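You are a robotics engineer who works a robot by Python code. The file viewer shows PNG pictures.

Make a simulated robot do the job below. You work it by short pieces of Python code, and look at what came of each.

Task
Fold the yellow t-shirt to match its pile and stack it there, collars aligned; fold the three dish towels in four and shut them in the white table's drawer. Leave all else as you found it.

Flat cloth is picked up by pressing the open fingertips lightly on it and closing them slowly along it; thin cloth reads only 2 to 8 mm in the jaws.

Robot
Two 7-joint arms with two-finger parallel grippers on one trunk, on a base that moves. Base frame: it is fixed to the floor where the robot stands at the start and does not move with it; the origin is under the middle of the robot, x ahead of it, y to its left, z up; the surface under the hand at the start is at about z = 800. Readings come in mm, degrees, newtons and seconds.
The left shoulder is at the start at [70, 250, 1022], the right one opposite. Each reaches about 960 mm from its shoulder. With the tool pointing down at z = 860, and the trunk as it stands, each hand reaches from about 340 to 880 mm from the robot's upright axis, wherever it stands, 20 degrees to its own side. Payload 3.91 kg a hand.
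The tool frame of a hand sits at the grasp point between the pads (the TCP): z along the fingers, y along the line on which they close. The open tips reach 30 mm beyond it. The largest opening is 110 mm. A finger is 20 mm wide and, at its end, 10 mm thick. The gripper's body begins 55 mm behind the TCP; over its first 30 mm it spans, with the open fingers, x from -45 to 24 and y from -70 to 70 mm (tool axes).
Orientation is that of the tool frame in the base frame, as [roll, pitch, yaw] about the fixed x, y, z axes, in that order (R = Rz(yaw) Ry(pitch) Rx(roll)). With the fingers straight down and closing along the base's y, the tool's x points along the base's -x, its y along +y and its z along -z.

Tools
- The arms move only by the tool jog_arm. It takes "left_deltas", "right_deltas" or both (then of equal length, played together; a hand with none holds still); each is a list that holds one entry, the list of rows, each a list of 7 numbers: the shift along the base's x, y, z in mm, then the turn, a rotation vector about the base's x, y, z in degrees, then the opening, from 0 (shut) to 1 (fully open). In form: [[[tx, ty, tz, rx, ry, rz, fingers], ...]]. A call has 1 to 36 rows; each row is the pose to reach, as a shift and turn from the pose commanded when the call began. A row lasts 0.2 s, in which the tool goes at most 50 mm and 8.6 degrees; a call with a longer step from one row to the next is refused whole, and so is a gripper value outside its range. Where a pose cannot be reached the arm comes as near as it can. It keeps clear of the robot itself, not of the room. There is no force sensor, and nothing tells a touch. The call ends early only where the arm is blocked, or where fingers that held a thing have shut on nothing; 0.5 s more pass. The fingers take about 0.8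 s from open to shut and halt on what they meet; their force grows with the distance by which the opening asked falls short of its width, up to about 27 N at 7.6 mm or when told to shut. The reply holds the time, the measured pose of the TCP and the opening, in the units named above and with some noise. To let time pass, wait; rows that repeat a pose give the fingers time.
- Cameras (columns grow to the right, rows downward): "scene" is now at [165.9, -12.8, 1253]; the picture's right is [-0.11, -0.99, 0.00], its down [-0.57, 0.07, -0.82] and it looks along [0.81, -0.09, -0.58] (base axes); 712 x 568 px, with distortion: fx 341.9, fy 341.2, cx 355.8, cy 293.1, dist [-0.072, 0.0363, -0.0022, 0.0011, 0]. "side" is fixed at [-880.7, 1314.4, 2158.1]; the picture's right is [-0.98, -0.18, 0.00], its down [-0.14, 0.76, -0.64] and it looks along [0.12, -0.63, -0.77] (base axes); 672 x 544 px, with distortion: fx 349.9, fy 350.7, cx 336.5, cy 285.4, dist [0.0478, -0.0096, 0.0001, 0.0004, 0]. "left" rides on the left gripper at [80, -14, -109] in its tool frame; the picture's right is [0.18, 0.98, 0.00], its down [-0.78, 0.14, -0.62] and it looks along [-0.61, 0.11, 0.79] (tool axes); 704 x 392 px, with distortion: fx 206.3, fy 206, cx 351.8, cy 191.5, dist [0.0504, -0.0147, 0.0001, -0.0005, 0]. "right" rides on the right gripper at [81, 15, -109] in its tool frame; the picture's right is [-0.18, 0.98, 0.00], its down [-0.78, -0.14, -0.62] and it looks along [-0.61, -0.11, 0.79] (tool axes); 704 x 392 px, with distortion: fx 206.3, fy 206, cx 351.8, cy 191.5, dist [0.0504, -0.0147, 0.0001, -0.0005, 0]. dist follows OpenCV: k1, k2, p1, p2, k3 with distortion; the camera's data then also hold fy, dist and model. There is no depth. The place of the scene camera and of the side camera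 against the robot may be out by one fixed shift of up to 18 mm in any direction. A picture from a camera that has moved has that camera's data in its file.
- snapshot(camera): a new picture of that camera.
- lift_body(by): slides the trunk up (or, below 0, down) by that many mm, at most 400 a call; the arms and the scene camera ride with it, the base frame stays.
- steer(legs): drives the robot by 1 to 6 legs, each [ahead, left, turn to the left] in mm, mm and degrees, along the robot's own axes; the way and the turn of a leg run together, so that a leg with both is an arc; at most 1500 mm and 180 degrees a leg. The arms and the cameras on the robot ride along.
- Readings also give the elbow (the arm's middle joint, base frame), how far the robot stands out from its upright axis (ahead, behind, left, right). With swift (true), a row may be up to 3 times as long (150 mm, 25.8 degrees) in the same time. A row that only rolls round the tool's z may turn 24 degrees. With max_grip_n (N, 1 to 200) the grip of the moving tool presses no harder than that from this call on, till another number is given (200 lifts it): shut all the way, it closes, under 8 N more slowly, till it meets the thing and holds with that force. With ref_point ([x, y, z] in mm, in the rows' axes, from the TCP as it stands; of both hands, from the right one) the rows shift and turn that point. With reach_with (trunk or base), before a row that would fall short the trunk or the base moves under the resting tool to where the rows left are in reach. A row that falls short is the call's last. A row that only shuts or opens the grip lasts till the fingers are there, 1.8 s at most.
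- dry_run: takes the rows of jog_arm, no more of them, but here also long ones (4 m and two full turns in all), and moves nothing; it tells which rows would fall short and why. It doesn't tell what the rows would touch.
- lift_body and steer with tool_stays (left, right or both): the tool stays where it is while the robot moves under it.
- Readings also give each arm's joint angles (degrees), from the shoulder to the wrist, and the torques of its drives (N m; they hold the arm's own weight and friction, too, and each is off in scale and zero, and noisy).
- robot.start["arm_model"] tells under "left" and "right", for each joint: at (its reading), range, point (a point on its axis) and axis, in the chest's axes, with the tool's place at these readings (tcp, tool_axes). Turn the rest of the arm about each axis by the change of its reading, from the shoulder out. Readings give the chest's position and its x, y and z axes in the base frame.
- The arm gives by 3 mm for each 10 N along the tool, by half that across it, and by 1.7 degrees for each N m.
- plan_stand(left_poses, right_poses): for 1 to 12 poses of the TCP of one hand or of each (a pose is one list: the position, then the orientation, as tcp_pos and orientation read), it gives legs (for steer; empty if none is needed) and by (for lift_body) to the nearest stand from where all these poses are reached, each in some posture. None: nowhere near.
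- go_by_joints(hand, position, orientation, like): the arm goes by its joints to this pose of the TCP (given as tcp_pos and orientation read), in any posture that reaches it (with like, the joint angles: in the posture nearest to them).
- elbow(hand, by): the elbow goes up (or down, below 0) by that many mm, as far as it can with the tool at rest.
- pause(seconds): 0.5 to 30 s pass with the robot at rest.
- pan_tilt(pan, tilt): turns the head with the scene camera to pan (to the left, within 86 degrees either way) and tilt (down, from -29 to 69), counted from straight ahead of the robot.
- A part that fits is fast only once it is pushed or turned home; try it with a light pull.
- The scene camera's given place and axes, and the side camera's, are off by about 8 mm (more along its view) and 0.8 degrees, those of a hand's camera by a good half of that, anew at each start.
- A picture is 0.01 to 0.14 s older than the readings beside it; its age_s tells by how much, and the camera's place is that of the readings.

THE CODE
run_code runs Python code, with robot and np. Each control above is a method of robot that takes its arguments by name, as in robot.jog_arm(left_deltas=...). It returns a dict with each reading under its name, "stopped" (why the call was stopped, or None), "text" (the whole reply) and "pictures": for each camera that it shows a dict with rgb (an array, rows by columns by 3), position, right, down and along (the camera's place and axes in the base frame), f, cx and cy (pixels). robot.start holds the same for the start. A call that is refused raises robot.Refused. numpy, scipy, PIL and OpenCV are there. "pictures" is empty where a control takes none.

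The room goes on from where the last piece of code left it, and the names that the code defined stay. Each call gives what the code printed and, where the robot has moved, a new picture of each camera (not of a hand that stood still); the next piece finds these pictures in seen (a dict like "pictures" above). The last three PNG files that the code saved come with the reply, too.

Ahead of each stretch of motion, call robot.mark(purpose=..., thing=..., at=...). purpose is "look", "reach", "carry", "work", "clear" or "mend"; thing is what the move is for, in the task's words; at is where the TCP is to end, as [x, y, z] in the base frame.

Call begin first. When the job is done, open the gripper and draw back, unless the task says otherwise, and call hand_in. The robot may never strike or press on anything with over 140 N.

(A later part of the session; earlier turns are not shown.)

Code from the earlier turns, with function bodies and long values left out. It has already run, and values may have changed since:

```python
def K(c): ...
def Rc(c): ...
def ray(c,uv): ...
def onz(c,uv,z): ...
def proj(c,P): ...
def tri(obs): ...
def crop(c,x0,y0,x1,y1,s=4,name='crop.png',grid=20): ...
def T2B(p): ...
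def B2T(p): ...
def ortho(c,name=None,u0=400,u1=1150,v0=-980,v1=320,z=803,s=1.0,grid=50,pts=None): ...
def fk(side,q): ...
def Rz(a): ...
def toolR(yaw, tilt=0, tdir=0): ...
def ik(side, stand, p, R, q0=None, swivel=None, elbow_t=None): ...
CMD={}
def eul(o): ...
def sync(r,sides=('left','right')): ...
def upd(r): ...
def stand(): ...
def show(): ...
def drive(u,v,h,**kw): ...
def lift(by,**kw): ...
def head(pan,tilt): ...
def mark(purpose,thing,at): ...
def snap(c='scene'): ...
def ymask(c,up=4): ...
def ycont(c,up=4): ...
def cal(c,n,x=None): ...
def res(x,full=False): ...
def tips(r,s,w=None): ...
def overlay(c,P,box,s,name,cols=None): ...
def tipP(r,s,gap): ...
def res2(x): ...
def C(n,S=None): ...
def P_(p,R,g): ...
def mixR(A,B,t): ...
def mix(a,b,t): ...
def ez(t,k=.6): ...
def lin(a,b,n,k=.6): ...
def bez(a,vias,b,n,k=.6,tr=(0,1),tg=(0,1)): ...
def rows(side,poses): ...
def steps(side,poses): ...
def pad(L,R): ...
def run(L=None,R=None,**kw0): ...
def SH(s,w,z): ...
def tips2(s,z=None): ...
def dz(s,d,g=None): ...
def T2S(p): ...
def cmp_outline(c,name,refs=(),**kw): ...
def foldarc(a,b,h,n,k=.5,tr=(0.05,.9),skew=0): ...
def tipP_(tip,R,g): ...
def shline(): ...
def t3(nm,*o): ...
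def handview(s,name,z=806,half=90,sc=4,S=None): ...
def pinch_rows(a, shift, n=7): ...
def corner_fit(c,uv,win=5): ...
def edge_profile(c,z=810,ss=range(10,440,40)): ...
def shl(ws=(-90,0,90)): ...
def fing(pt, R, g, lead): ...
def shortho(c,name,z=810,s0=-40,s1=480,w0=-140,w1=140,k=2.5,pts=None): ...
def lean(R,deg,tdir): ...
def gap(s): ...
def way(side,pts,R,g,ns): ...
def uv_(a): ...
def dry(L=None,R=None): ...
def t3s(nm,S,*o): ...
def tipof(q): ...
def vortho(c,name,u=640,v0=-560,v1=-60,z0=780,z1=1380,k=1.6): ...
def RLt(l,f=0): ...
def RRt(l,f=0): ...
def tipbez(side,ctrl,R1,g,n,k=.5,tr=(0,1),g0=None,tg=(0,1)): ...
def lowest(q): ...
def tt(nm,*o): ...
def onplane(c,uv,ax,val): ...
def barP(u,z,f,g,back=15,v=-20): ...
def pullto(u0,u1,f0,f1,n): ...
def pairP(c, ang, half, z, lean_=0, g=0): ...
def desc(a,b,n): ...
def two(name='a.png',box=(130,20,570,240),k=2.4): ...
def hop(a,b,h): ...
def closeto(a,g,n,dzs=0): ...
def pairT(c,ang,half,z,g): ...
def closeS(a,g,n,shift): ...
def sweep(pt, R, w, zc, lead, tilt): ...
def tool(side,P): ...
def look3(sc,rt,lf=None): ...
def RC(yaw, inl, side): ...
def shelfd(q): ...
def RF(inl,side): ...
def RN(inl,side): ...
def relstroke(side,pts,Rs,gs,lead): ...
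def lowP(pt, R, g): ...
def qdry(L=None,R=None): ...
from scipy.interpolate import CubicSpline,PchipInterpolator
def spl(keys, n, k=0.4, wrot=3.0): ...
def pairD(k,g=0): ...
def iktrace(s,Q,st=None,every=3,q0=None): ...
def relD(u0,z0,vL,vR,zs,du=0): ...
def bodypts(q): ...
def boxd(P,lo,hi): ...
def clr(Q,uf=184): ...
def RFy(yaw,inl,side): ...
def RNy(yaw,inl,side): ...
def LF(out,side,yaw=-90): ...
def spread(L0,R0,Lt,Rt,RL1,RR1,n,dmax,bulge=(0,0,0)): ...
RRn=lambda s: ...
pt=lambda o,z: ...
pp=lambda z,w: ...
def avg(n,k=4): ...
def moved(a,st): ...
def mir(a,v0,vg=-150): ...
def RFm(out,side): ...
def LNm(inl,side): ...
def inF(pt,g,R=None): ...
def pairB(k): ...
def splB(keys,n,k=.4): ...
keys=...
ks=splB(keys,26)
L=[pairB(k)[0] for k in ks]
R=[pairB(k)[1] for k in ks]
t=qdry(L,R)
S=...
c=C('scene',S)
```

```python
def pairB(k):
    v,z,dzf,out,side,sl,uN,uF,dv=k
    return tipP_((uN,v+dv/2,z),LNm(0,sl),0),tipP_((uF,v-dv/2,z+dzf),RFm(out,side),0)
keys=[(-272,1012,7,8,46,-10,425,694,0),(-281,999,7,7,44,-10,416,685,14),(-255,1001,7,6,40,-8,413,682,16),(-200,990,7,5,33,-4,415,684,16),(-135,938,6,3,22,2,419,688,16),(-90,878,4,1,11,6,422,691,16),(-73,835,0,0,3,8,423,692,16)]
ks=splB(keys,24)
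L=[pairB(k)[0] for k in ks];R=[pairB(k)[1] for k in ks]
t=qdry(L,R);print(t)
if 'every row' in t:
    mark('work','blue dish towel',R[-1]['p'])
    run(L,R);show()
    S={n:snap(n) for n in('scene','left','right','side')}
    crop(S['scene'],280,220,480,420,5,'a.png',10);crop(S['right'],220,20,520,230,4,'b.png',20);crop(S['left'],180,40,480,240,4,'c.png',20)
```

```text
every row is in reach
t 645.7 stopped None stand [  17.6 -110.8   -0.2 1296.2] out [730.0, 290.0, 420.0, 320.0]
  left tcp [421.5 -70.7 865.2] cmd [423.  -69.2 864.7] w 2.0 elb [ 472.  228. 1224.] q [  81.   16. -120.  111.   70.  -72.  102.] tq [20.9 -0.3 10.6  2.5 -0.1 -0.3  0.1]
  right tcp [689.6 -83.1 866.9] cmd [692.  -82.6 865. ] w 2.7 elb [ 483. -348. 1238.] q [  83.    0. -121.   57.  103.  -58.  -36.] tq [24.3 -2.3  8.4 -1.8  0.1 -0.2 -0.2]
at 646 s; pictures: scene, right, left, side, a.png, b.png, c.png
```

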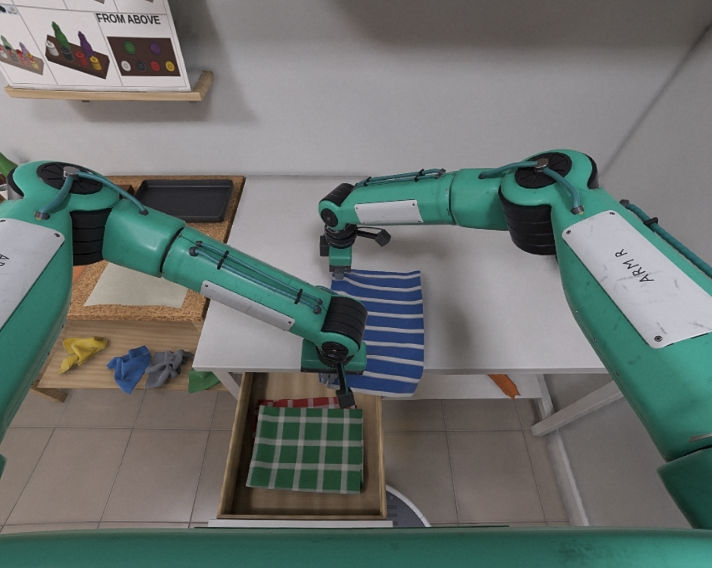

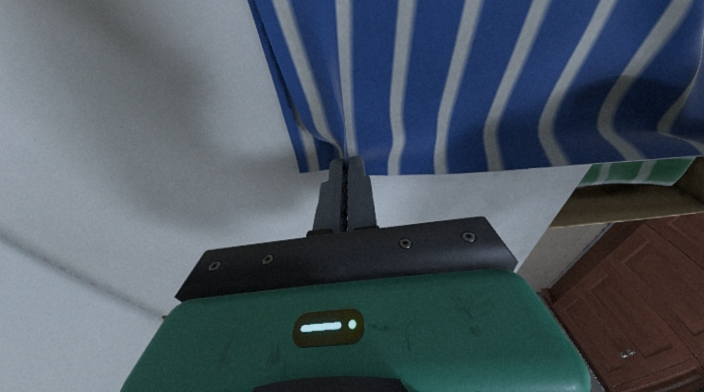

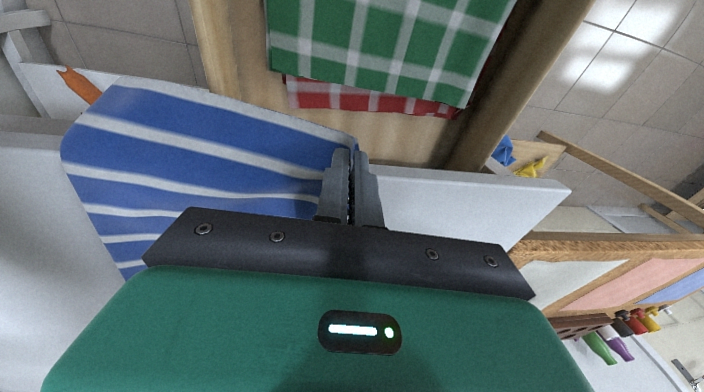

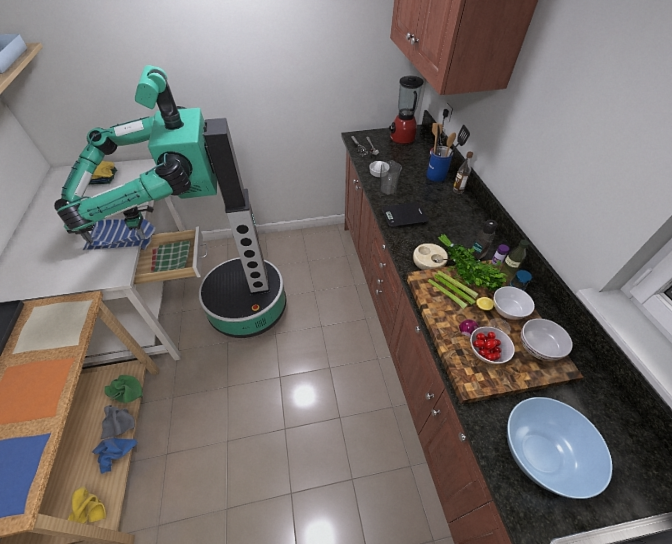

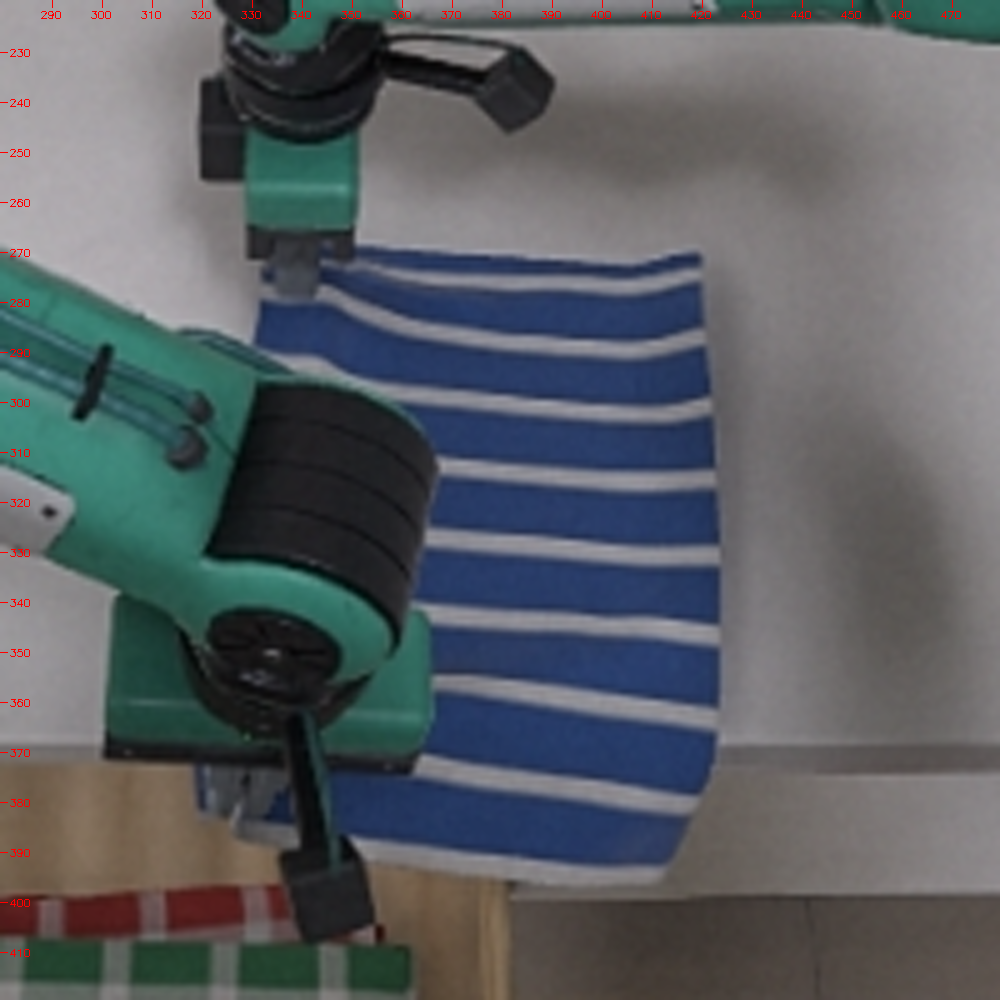

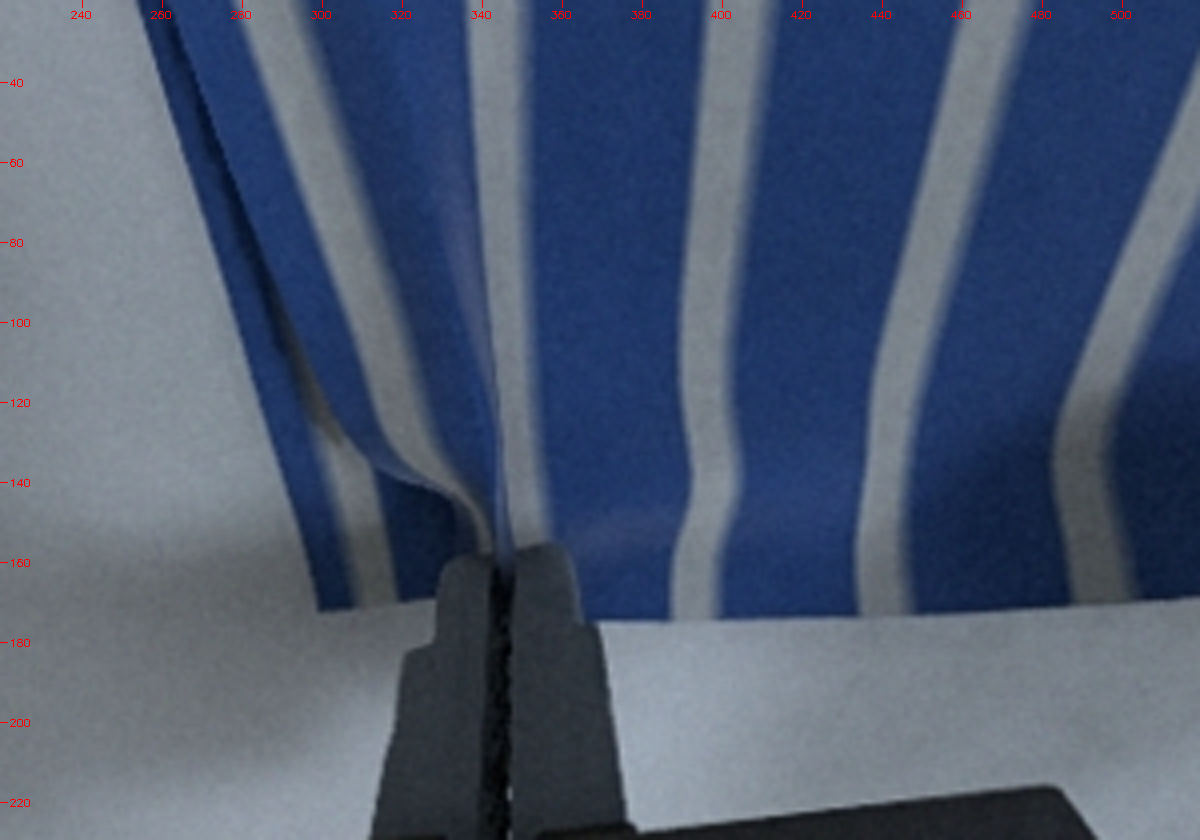

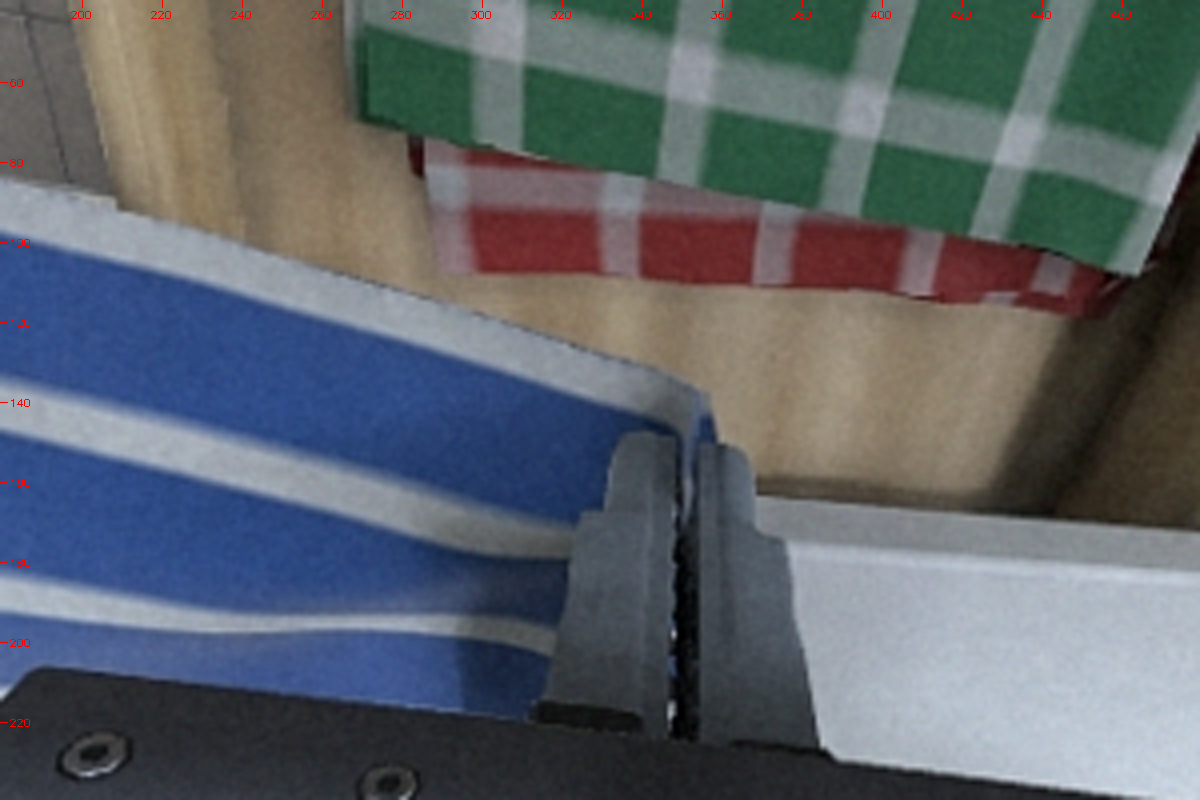

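```python
cR=C('right',S);c=C('scene',S)
for nm,uv in[('low corner',(299,172)),('low st1',(314,171)),('low edge',(328,169))]: print(nm,onplane(cR,uv,2,805).round(1))
for nm,uv in[('top st3',(393,174)),('top st4',(441,173)),('top st5',(496,170))]: print(nm,[onplane(cR,uv,2,z).round(0) for z in(808,820,835)])
for uv in[(420,270),(423.5,345),(412,396)]: print(onplane(c,uv,2,812).round(0))
print(tipof(CMD['right']),tipof(CMD['left']))
crop(S['right'],280,100,400,200,9,'a.png',10);crop(S['side'],70,205,170,260,10,'b.png',10)
```

```text
low corner [744.1 -64.3 805. ]
low st1 [728.9 -62.9 805. ]
low edge [714.5 -62.8 805. ]
top st3 [array([651., -47., 808.]), array([653., -57., 820.]), array([654., -68., 835.])]
top st4 [array([605., -40., 808.]), array([609., -50., 820.]), array([615., -62., 835.])]
top st5 [array([553., -34., 808.]), array([562., -45., 820.]), array([572., -57., 835.])]
[ 722. -287.  812.]
[ 506. -269.  812.]
[ 390. -231.  812.]
[692. -81. 835.] [423. -65. 835.]
at 646 s; pictures: a.png, b.png
```

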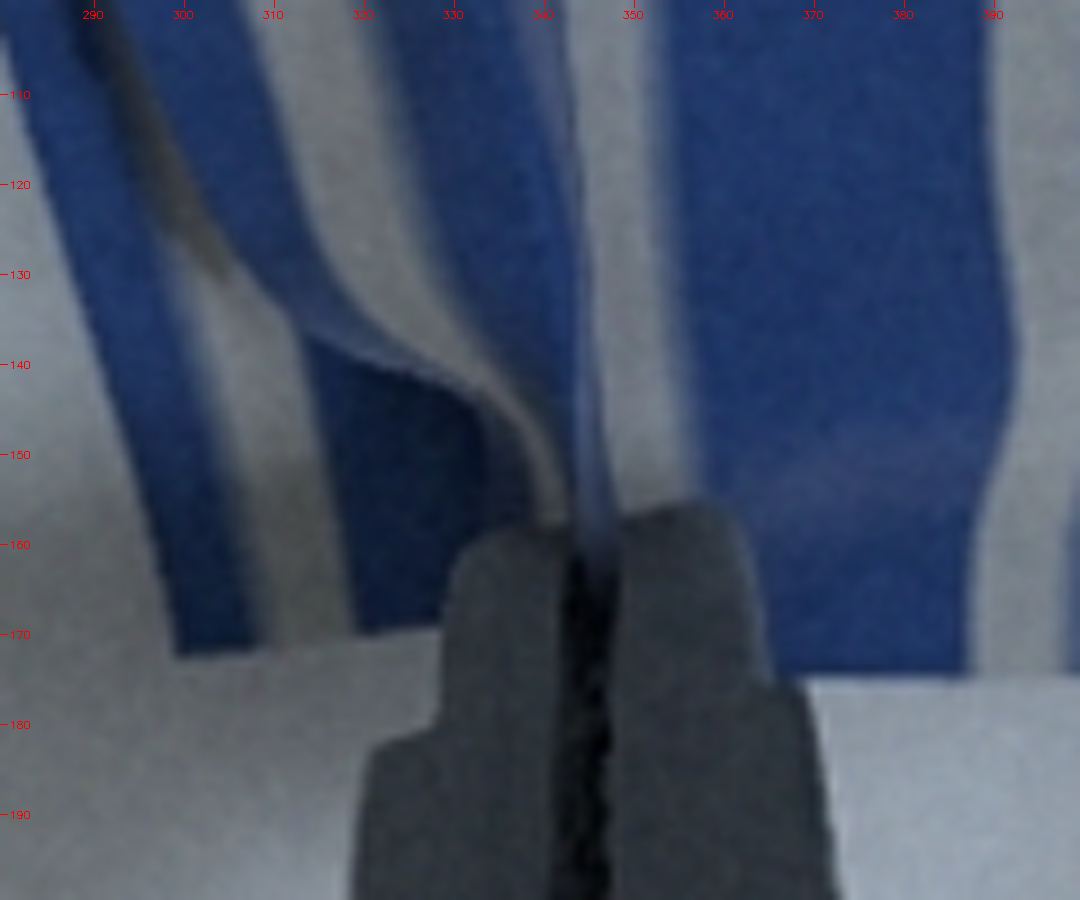

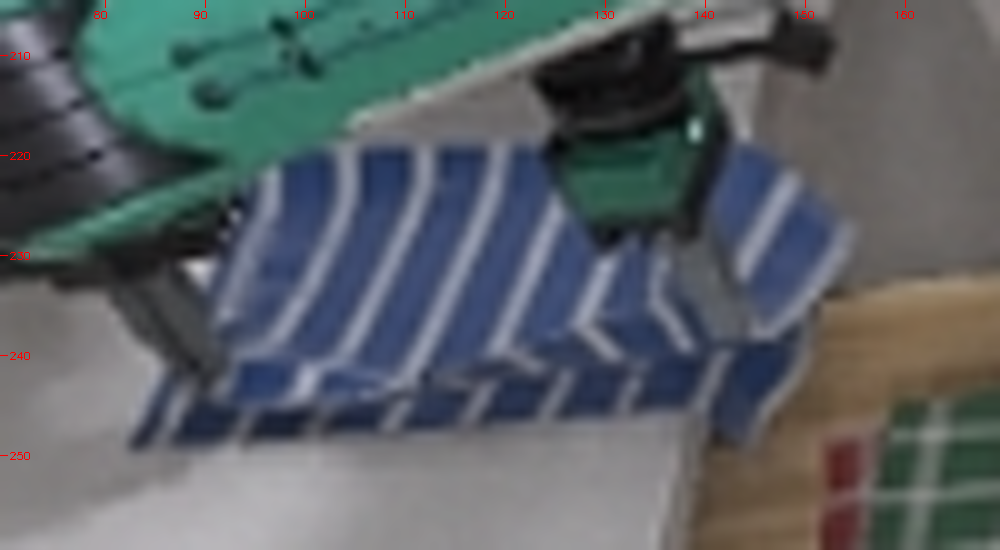

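```python
kk=[(4,-71.5,831,1.5),(8,-70,826,1),(10,-69,821,.5),(9,-68.5,816,0),(6,-68,812,0),(3,-67.5,808,0),(2,-67.5,805.5,0),(2,-67.5,804.5,0)]
L=[tipP_((423+du,v+7.5,max(z,810)),LNm(0,9),0) for du,v,z,s in kk]
R=[tipP_((692+du,v-7.5,z),RFm(0,s),0) for du,v,z,s in kk]
mark('work','blue dish towel',R[-1]['p'])
run(L,R);show();print(gap('right'),gap('left'))
S={n:snap(n) for n in('scene','left','right','side')}
crop(S['right'],260,80,440,220,6,'a.png',10);crop(S['side'],70,205,170,260,10,'b.png',10);crop(S['scene'],300,240,440,410,6,'c.png',10)
```

```text
t 647.6 stopped None stand [  17.6 -110.8   -0.2 1296.9] out [730.0, 290.0, 410.0, 310.0]
  left tcp [423.7 -66.1 839.6] cmd [425.  -64.7 839.6] w 2.0 elb [ 471.  224. 1208.] q [  78.   15. -121.  108.   68.  -71.  102.] tq [21.1 -1.  10.7  2.3 -0.  -0.3  0. ]
  right tcp [692.2 -75.1 836.5] cmd [694.  -75.  834.5] w 2.7 elb [ 476. -318. 1216.] q [  80.   -4. -123.   50.  103.  -58.  -37.] tq [22.3 -3.9  6.8 -1.9  0.2 -0.3 -0.2]
2.0 -0.0
at 648 s; pictures: scene, right, left, side, a.png, b.png, c.png
```

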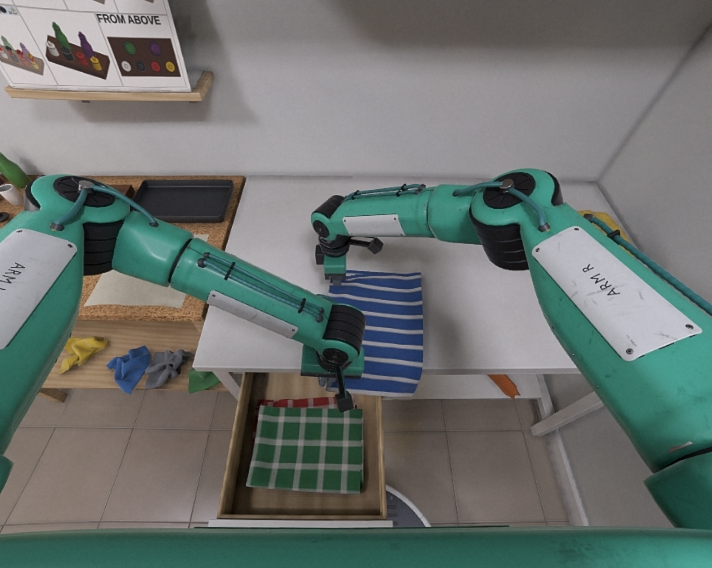

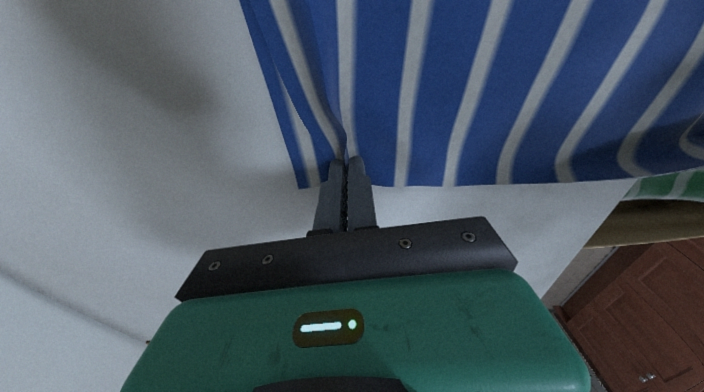

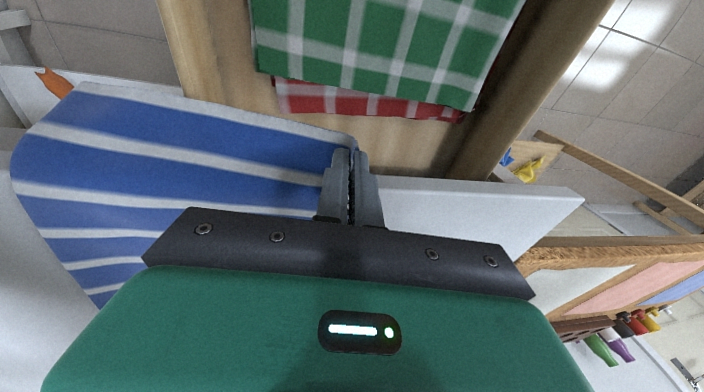

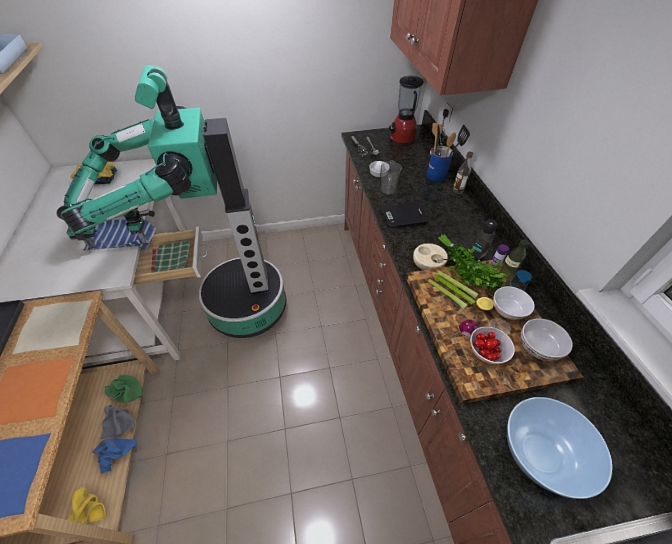

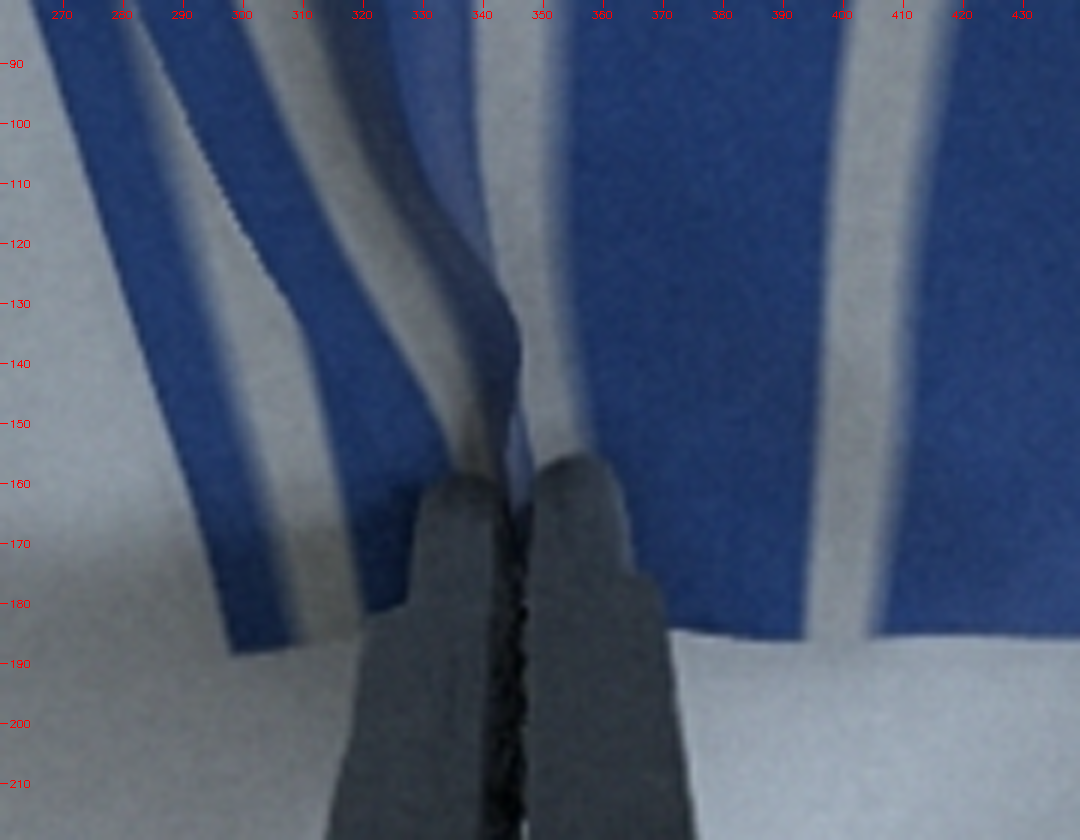

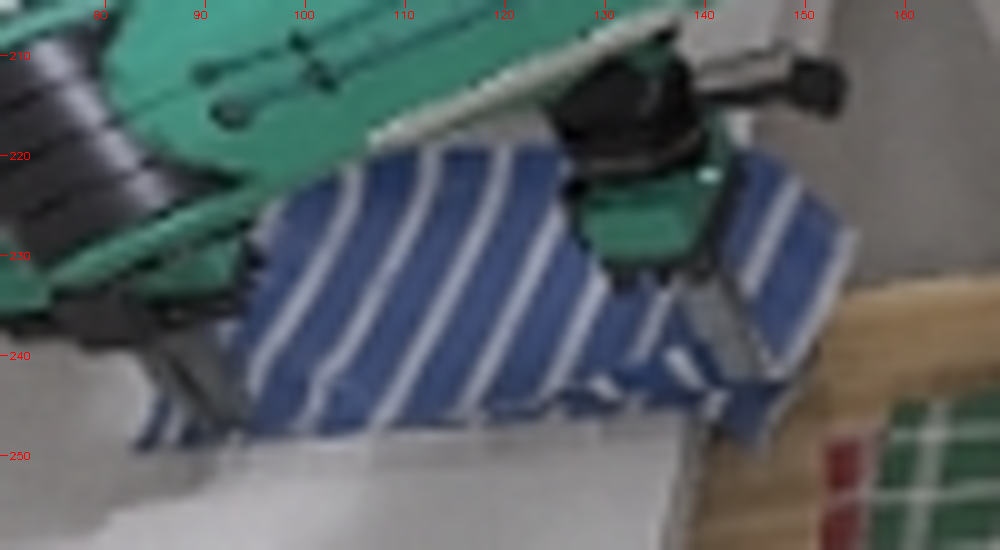

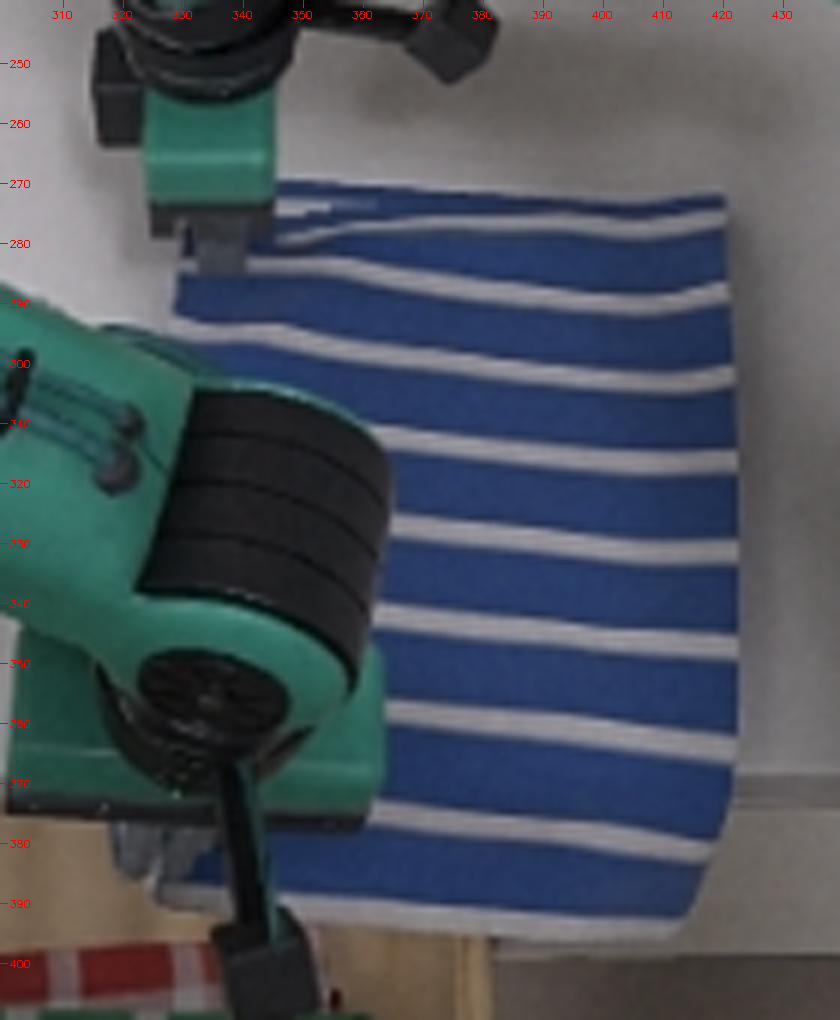

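```python
a=CMD['right']
R=[P_(a['p']+[g*55,0,0],a['R'],g) for g in(.06,.12,.18,.24,.29,.32)]
R+=[P_(R[-1]['p']+[0,0,z],a['R'],.32) for z in(0,10,35,70)]
L=[fing(np.array((425,-60+dv,z)),LNm(0,s),g,(0,1,0)) for dv,z,s,g in[(0,810,11,.1),(2,809,14,.18),(9,807,17,.2),(18,805,18,.2),(27,804,18,.2),(32,806,18,.2),(32,816,16,.22),(30,835,14,.26),(26,858,12,.3),(22,880,10,.34)]]
t=qdry(L,R);print(t)
if 'every row' in t:
    mark('clear','blue dish towel',R[-1]['p'])
    run(L,R);show()
    S={n:snap(n) for n in('scene','left','right','side')}
    crop(S['right'],240,20,500,200,4,'a.png',20);crop(S['left'],200,40,480,240,4,'b.png',20);crop(S['scene'],300,240,440,410,6,'c.png',10)
```

```text
every row is in reach
t 650.8 stopped None stand [  17.6 -110.8   -0.2 1296.5] out [750.0, 290.0, 460.0, 320.0]
  left tcp [423.8 -26.2 913.2] cmd [425.  -24.8 912.8] w 37.1 elb [ 467.  268. 1266.] q [  87.   22. -120.  118.   74.  -75.  101.] tq [21.  -1.  10.9  2.1 -0.1 -0.4  0.1]
  right tcp [709.4 -77.3 905.7] cmd [711.6 -75.  904.5] w 35.1 elb [ 483. -330. 1258.] q [  86.   -2. -120.   53.  106.  -64.  -38.] tq [24.4 -3.   8.6 -2.4  0.  -0.3 -0.1]
at 651 s; pictures: scene, right, left, side, a.png, b.png, c.png
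```

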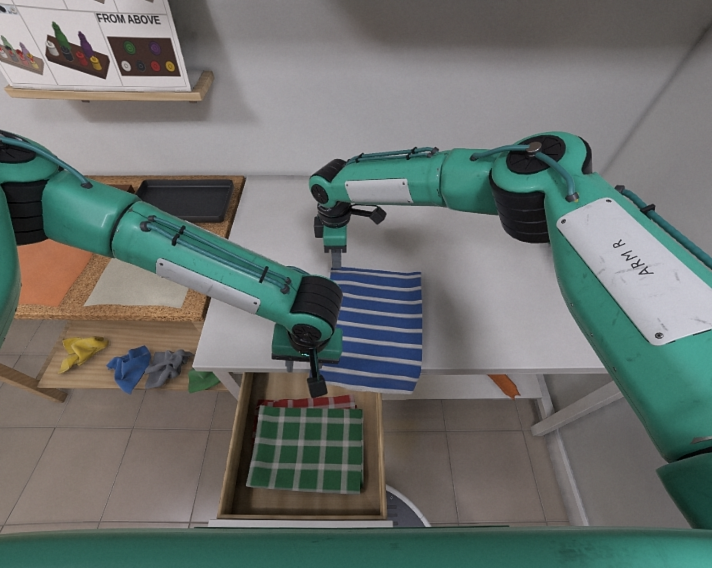

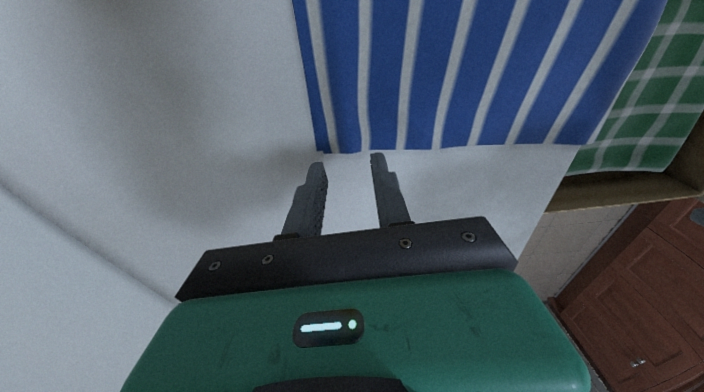

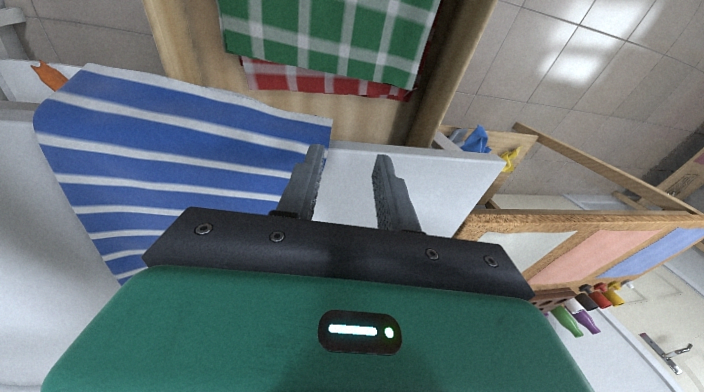

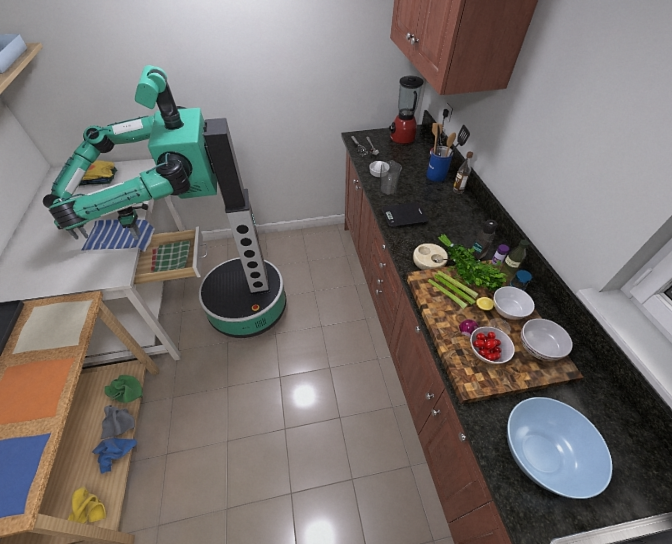

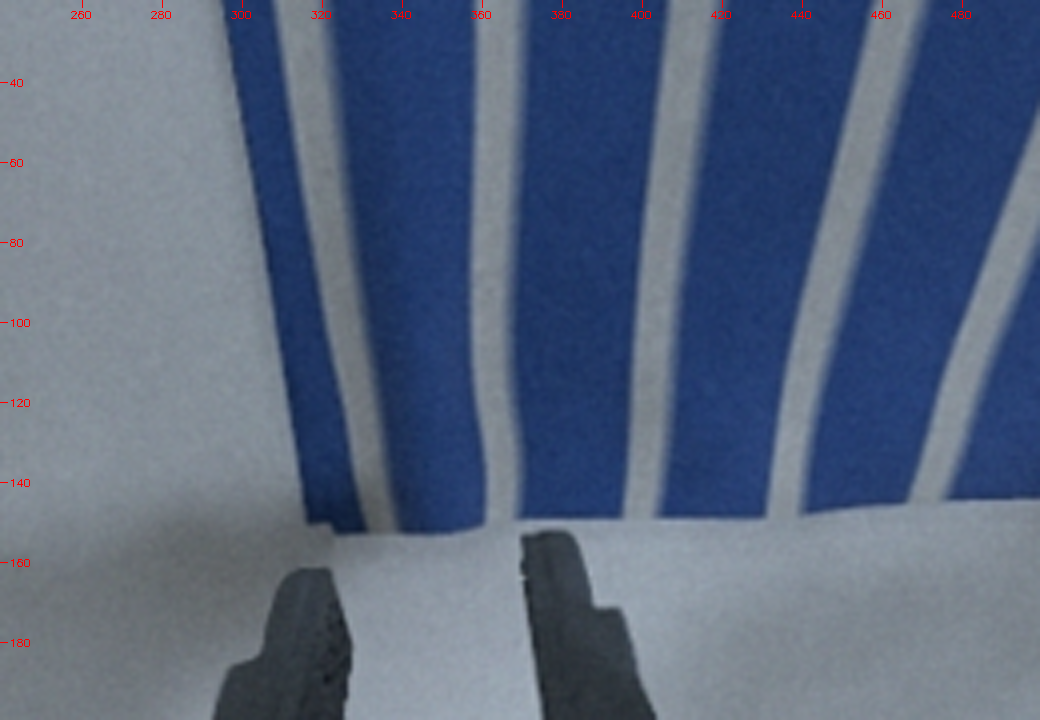

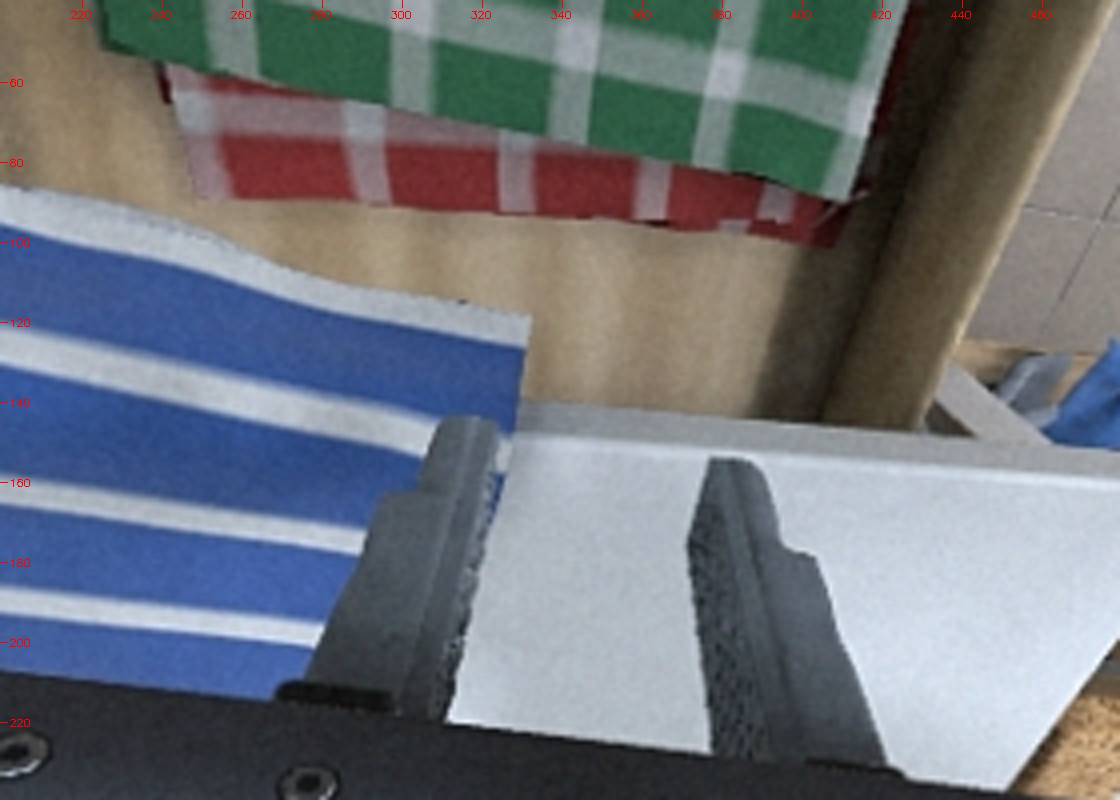

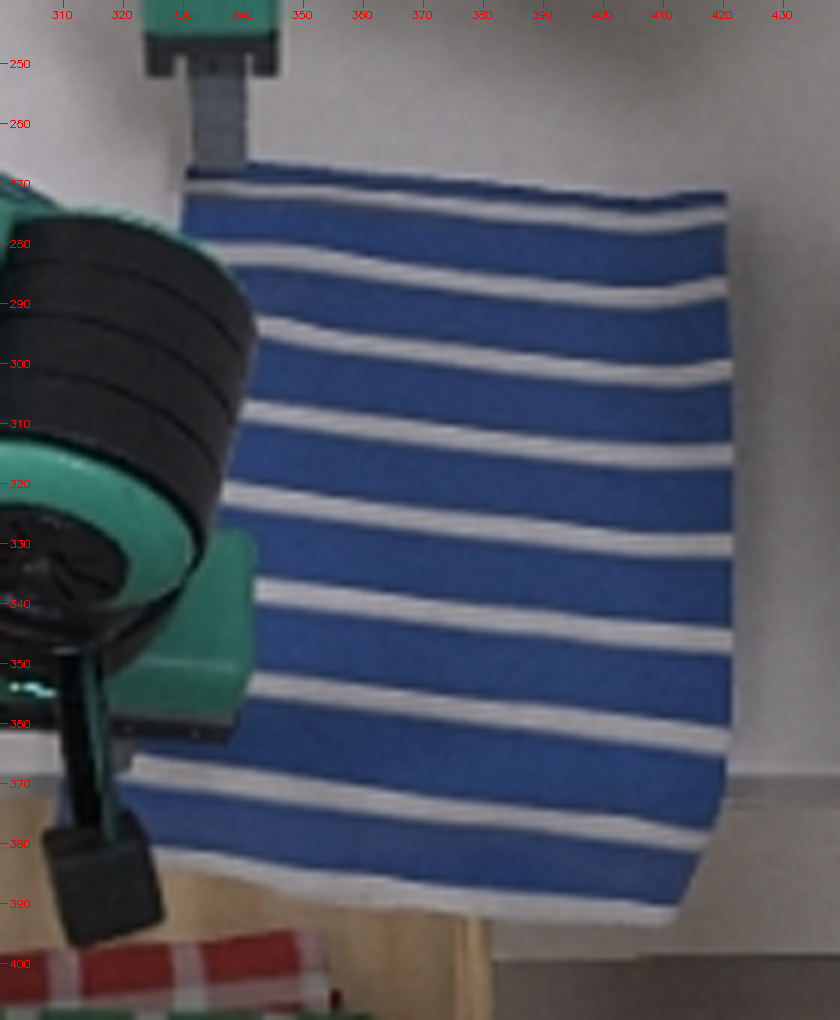

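```python
t3s('R corner',S,('scene',(412,393)),('left',(87,63)))
t3s('L corner',S,('left',(332.5,118.5)),('right',(657,0))) if False else None
cL=C('left',S);print([onplane(cL,(332.5,118.5),2,z).round(0) for z in(770,780,790)])
RLs=RLt(22,73);RRs=RRt(18,95)
bL=lowP((402,-32,766),RLs,.66);bR=lowP((388,-244,752),RRs,.72)
L=tipbez('left',[(385,-15,890),(365,-18,815),tipof(bL)],RLs,.66,22,.5,tr=(0,.9),tg=(.1,.7))
R=tipbez('right',[(560,-190,930),(370,-255,900),(355,-255,800),tipof(bR)],RRs,.72,22,.5,tr=(0,.9),tg=(.1,.7))
print(clr(L),clr(R),min(bodypts(q)[:,2].min() for q in L))
def tipsP(q):
    w=q['g']*110
    return q['p']+np.array([[xx,sg*(w/2+yy),30] for sg in(-1,1) for yy in(0,10) for xx in(-10,10)])@q['R'].T
for Q in(L,R): print(round(min(boxd(tipsP(q),(408,-260,772),(760,-20,825)) for q in Q),1))
iktrace('left',L,None,7);iktrace('right',R,None,7)
print(qdry(L,R))
```

```text
R corner [ 414.9 -241.3  760.4] [0.3 0.7]
[array([434., -20., 770.]), array([431., -21., 780.]), array([427., -23., 790.])]
{'table': np.float64(108.7), 'lw': np.float64(96.4), 'rw': np.float64(101.5), 'front': np.float64(75.0)} {'table': np.float64(125.1), 'lw': np.float64(262.7), 'rw': np.float64(51.5), 'front': np.float64(79.5)} 754.185942437271
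7.5
11.3
left 0 [  87.   20. -121.  119.   70.  -75.  101.] 0.0 tip [422. -19. 884.] elb [ 472.  262. 1268.] wr [ 410.  -62. 1099.]
left 7 [  86.    3. -138.  129.   41.  -92.  106.] 0.0 tip [394. -18. 868.] elb [ 490.  148. 1256.] wr [ 273.  -66. 1046.]
left 14 [  63.   12. -147.  122.  -16. -110.   65.] 0.0 tip [388. -23. 824.] elb [ 438.  210. 1107.] wr [193.   1. 924.]
left 21 [  58.   22. -146.  112.  -44.  -95.   45.] 0.0 tip [413. -32. 801.] elb [ 405.  276. 1087.] wr [218.  50. 860.]
right 0 [  88.    1. -122.   62.  102.  -59.  -32.] 0.0 tip [696. -87. 880.] elb [ 490. -353. 1275.] wr [ 682.  -89. 1099.]
right 7 [  90.   24. -133.  125.   23.  -67.   33.] 0.0 tip [ 512. -193.  896.] elb [ 462. -509. 1288.] wr [ 382. -219. 1071.]
right 14 [  57.   28. -147.  120.  -47. -104.   38.] 0.0 tip [ 382. -247.  831.] elb [ 380. -540. 1087.] wr [ 177. -302.  889.]
right 21 [  46.   24. -146.   99.  -65. -110.   41.] 0.0 tip [ 385. -244.  791.] elb [ 347. -515. 1031.] wr [ 176. -312.  773.]
every row is in reach
at 651 s; pictures: scene, side
```

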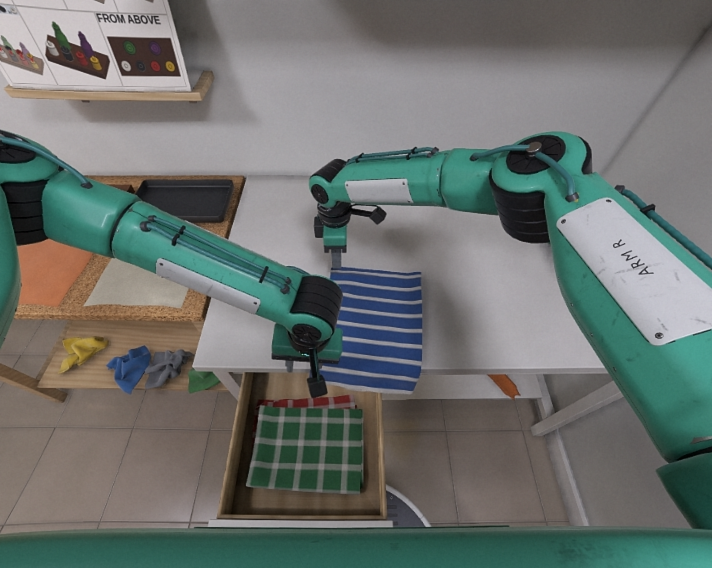

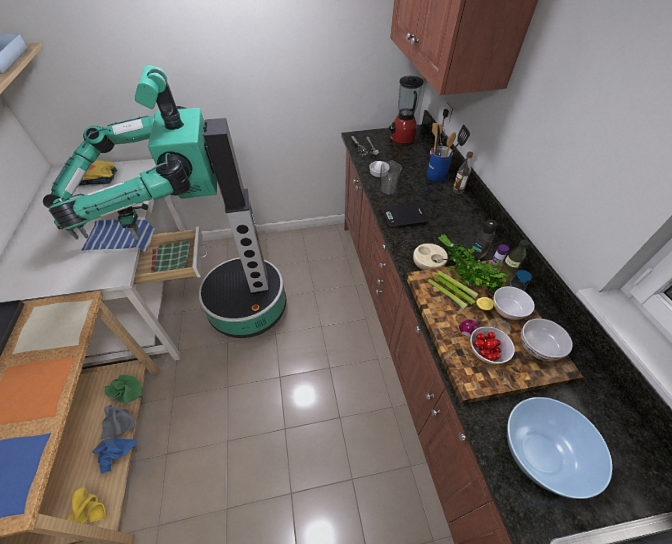

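```python
bL=lowP((400,-32,768),RLs,.64);bR=lowP((385,-238,746),RRs,.78)
L=tipbez('left',[(380,-15,890),(360,-18,815),tipof(bL)],RLs,.64,22,.5,tr=(0,.9),tg=(.1,.7))
R=tipbez('right',[(560,-190,935),(365,-255,905),(350,-252,800),tipof(bR)],RRs,.78,22,.5,tr=(0,.9),tg=(.1,.7))
print(clr(L),clr(R))
t=qdry(L,R);print(t)
if 'every row' in t:
    mark('reach','blue dish towel',L[-1]['p'])
    run(L,R);show()
    S={n:avg(n,2) for n in('scene','left','right')}
    crop(S['scene'],290,250,450,430,5,'a.png',10);crop(S['left'],220,40,480,260,4,'b.png',20);crop(S['right'],240,40,500,260,4,'c.png',20)
```

```text
{'table': np.float64(111.1), 'lw': np.float64(96.4), 'rw': np.float64(101.7), 'front': np.float64(71.9)} {'table': np.float64(129.1), 'lw': np.float64(263.0), 'rw': np.float64(45.5), 'front': np.float64(74.1)}
every row is in reach
t 656.2 stopped None stand [  17.6 -110.8   -0.2 1296. ] out [460.0, 290.0, 480.0, 560.0]
  left tcp [382.4 -22.1 809.8] cmd [383.7 -20.8 809.8] w 70.2 elb [ 392.  288. 1080.] q [  57.   24. -143.  113.  -46.  -94.   42.] tq [14.8  1.3  6.2  5.8 -1.  -0.6  0.1]
  right tcp [ 350.5 -248.9  787.1] cmd [ 352.8 -247.3  786.3] w 84.6 elb [ 242. -586. 1005.] q [  30.   37. -119.   99.  -82.  -91.   34.] tq [ 7.8  5.4  3.5  9.7 -0.8 -0.7 -0.2]
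at 656 s; pictures: scene, right, left, side, a.png, b.png, c.png
```

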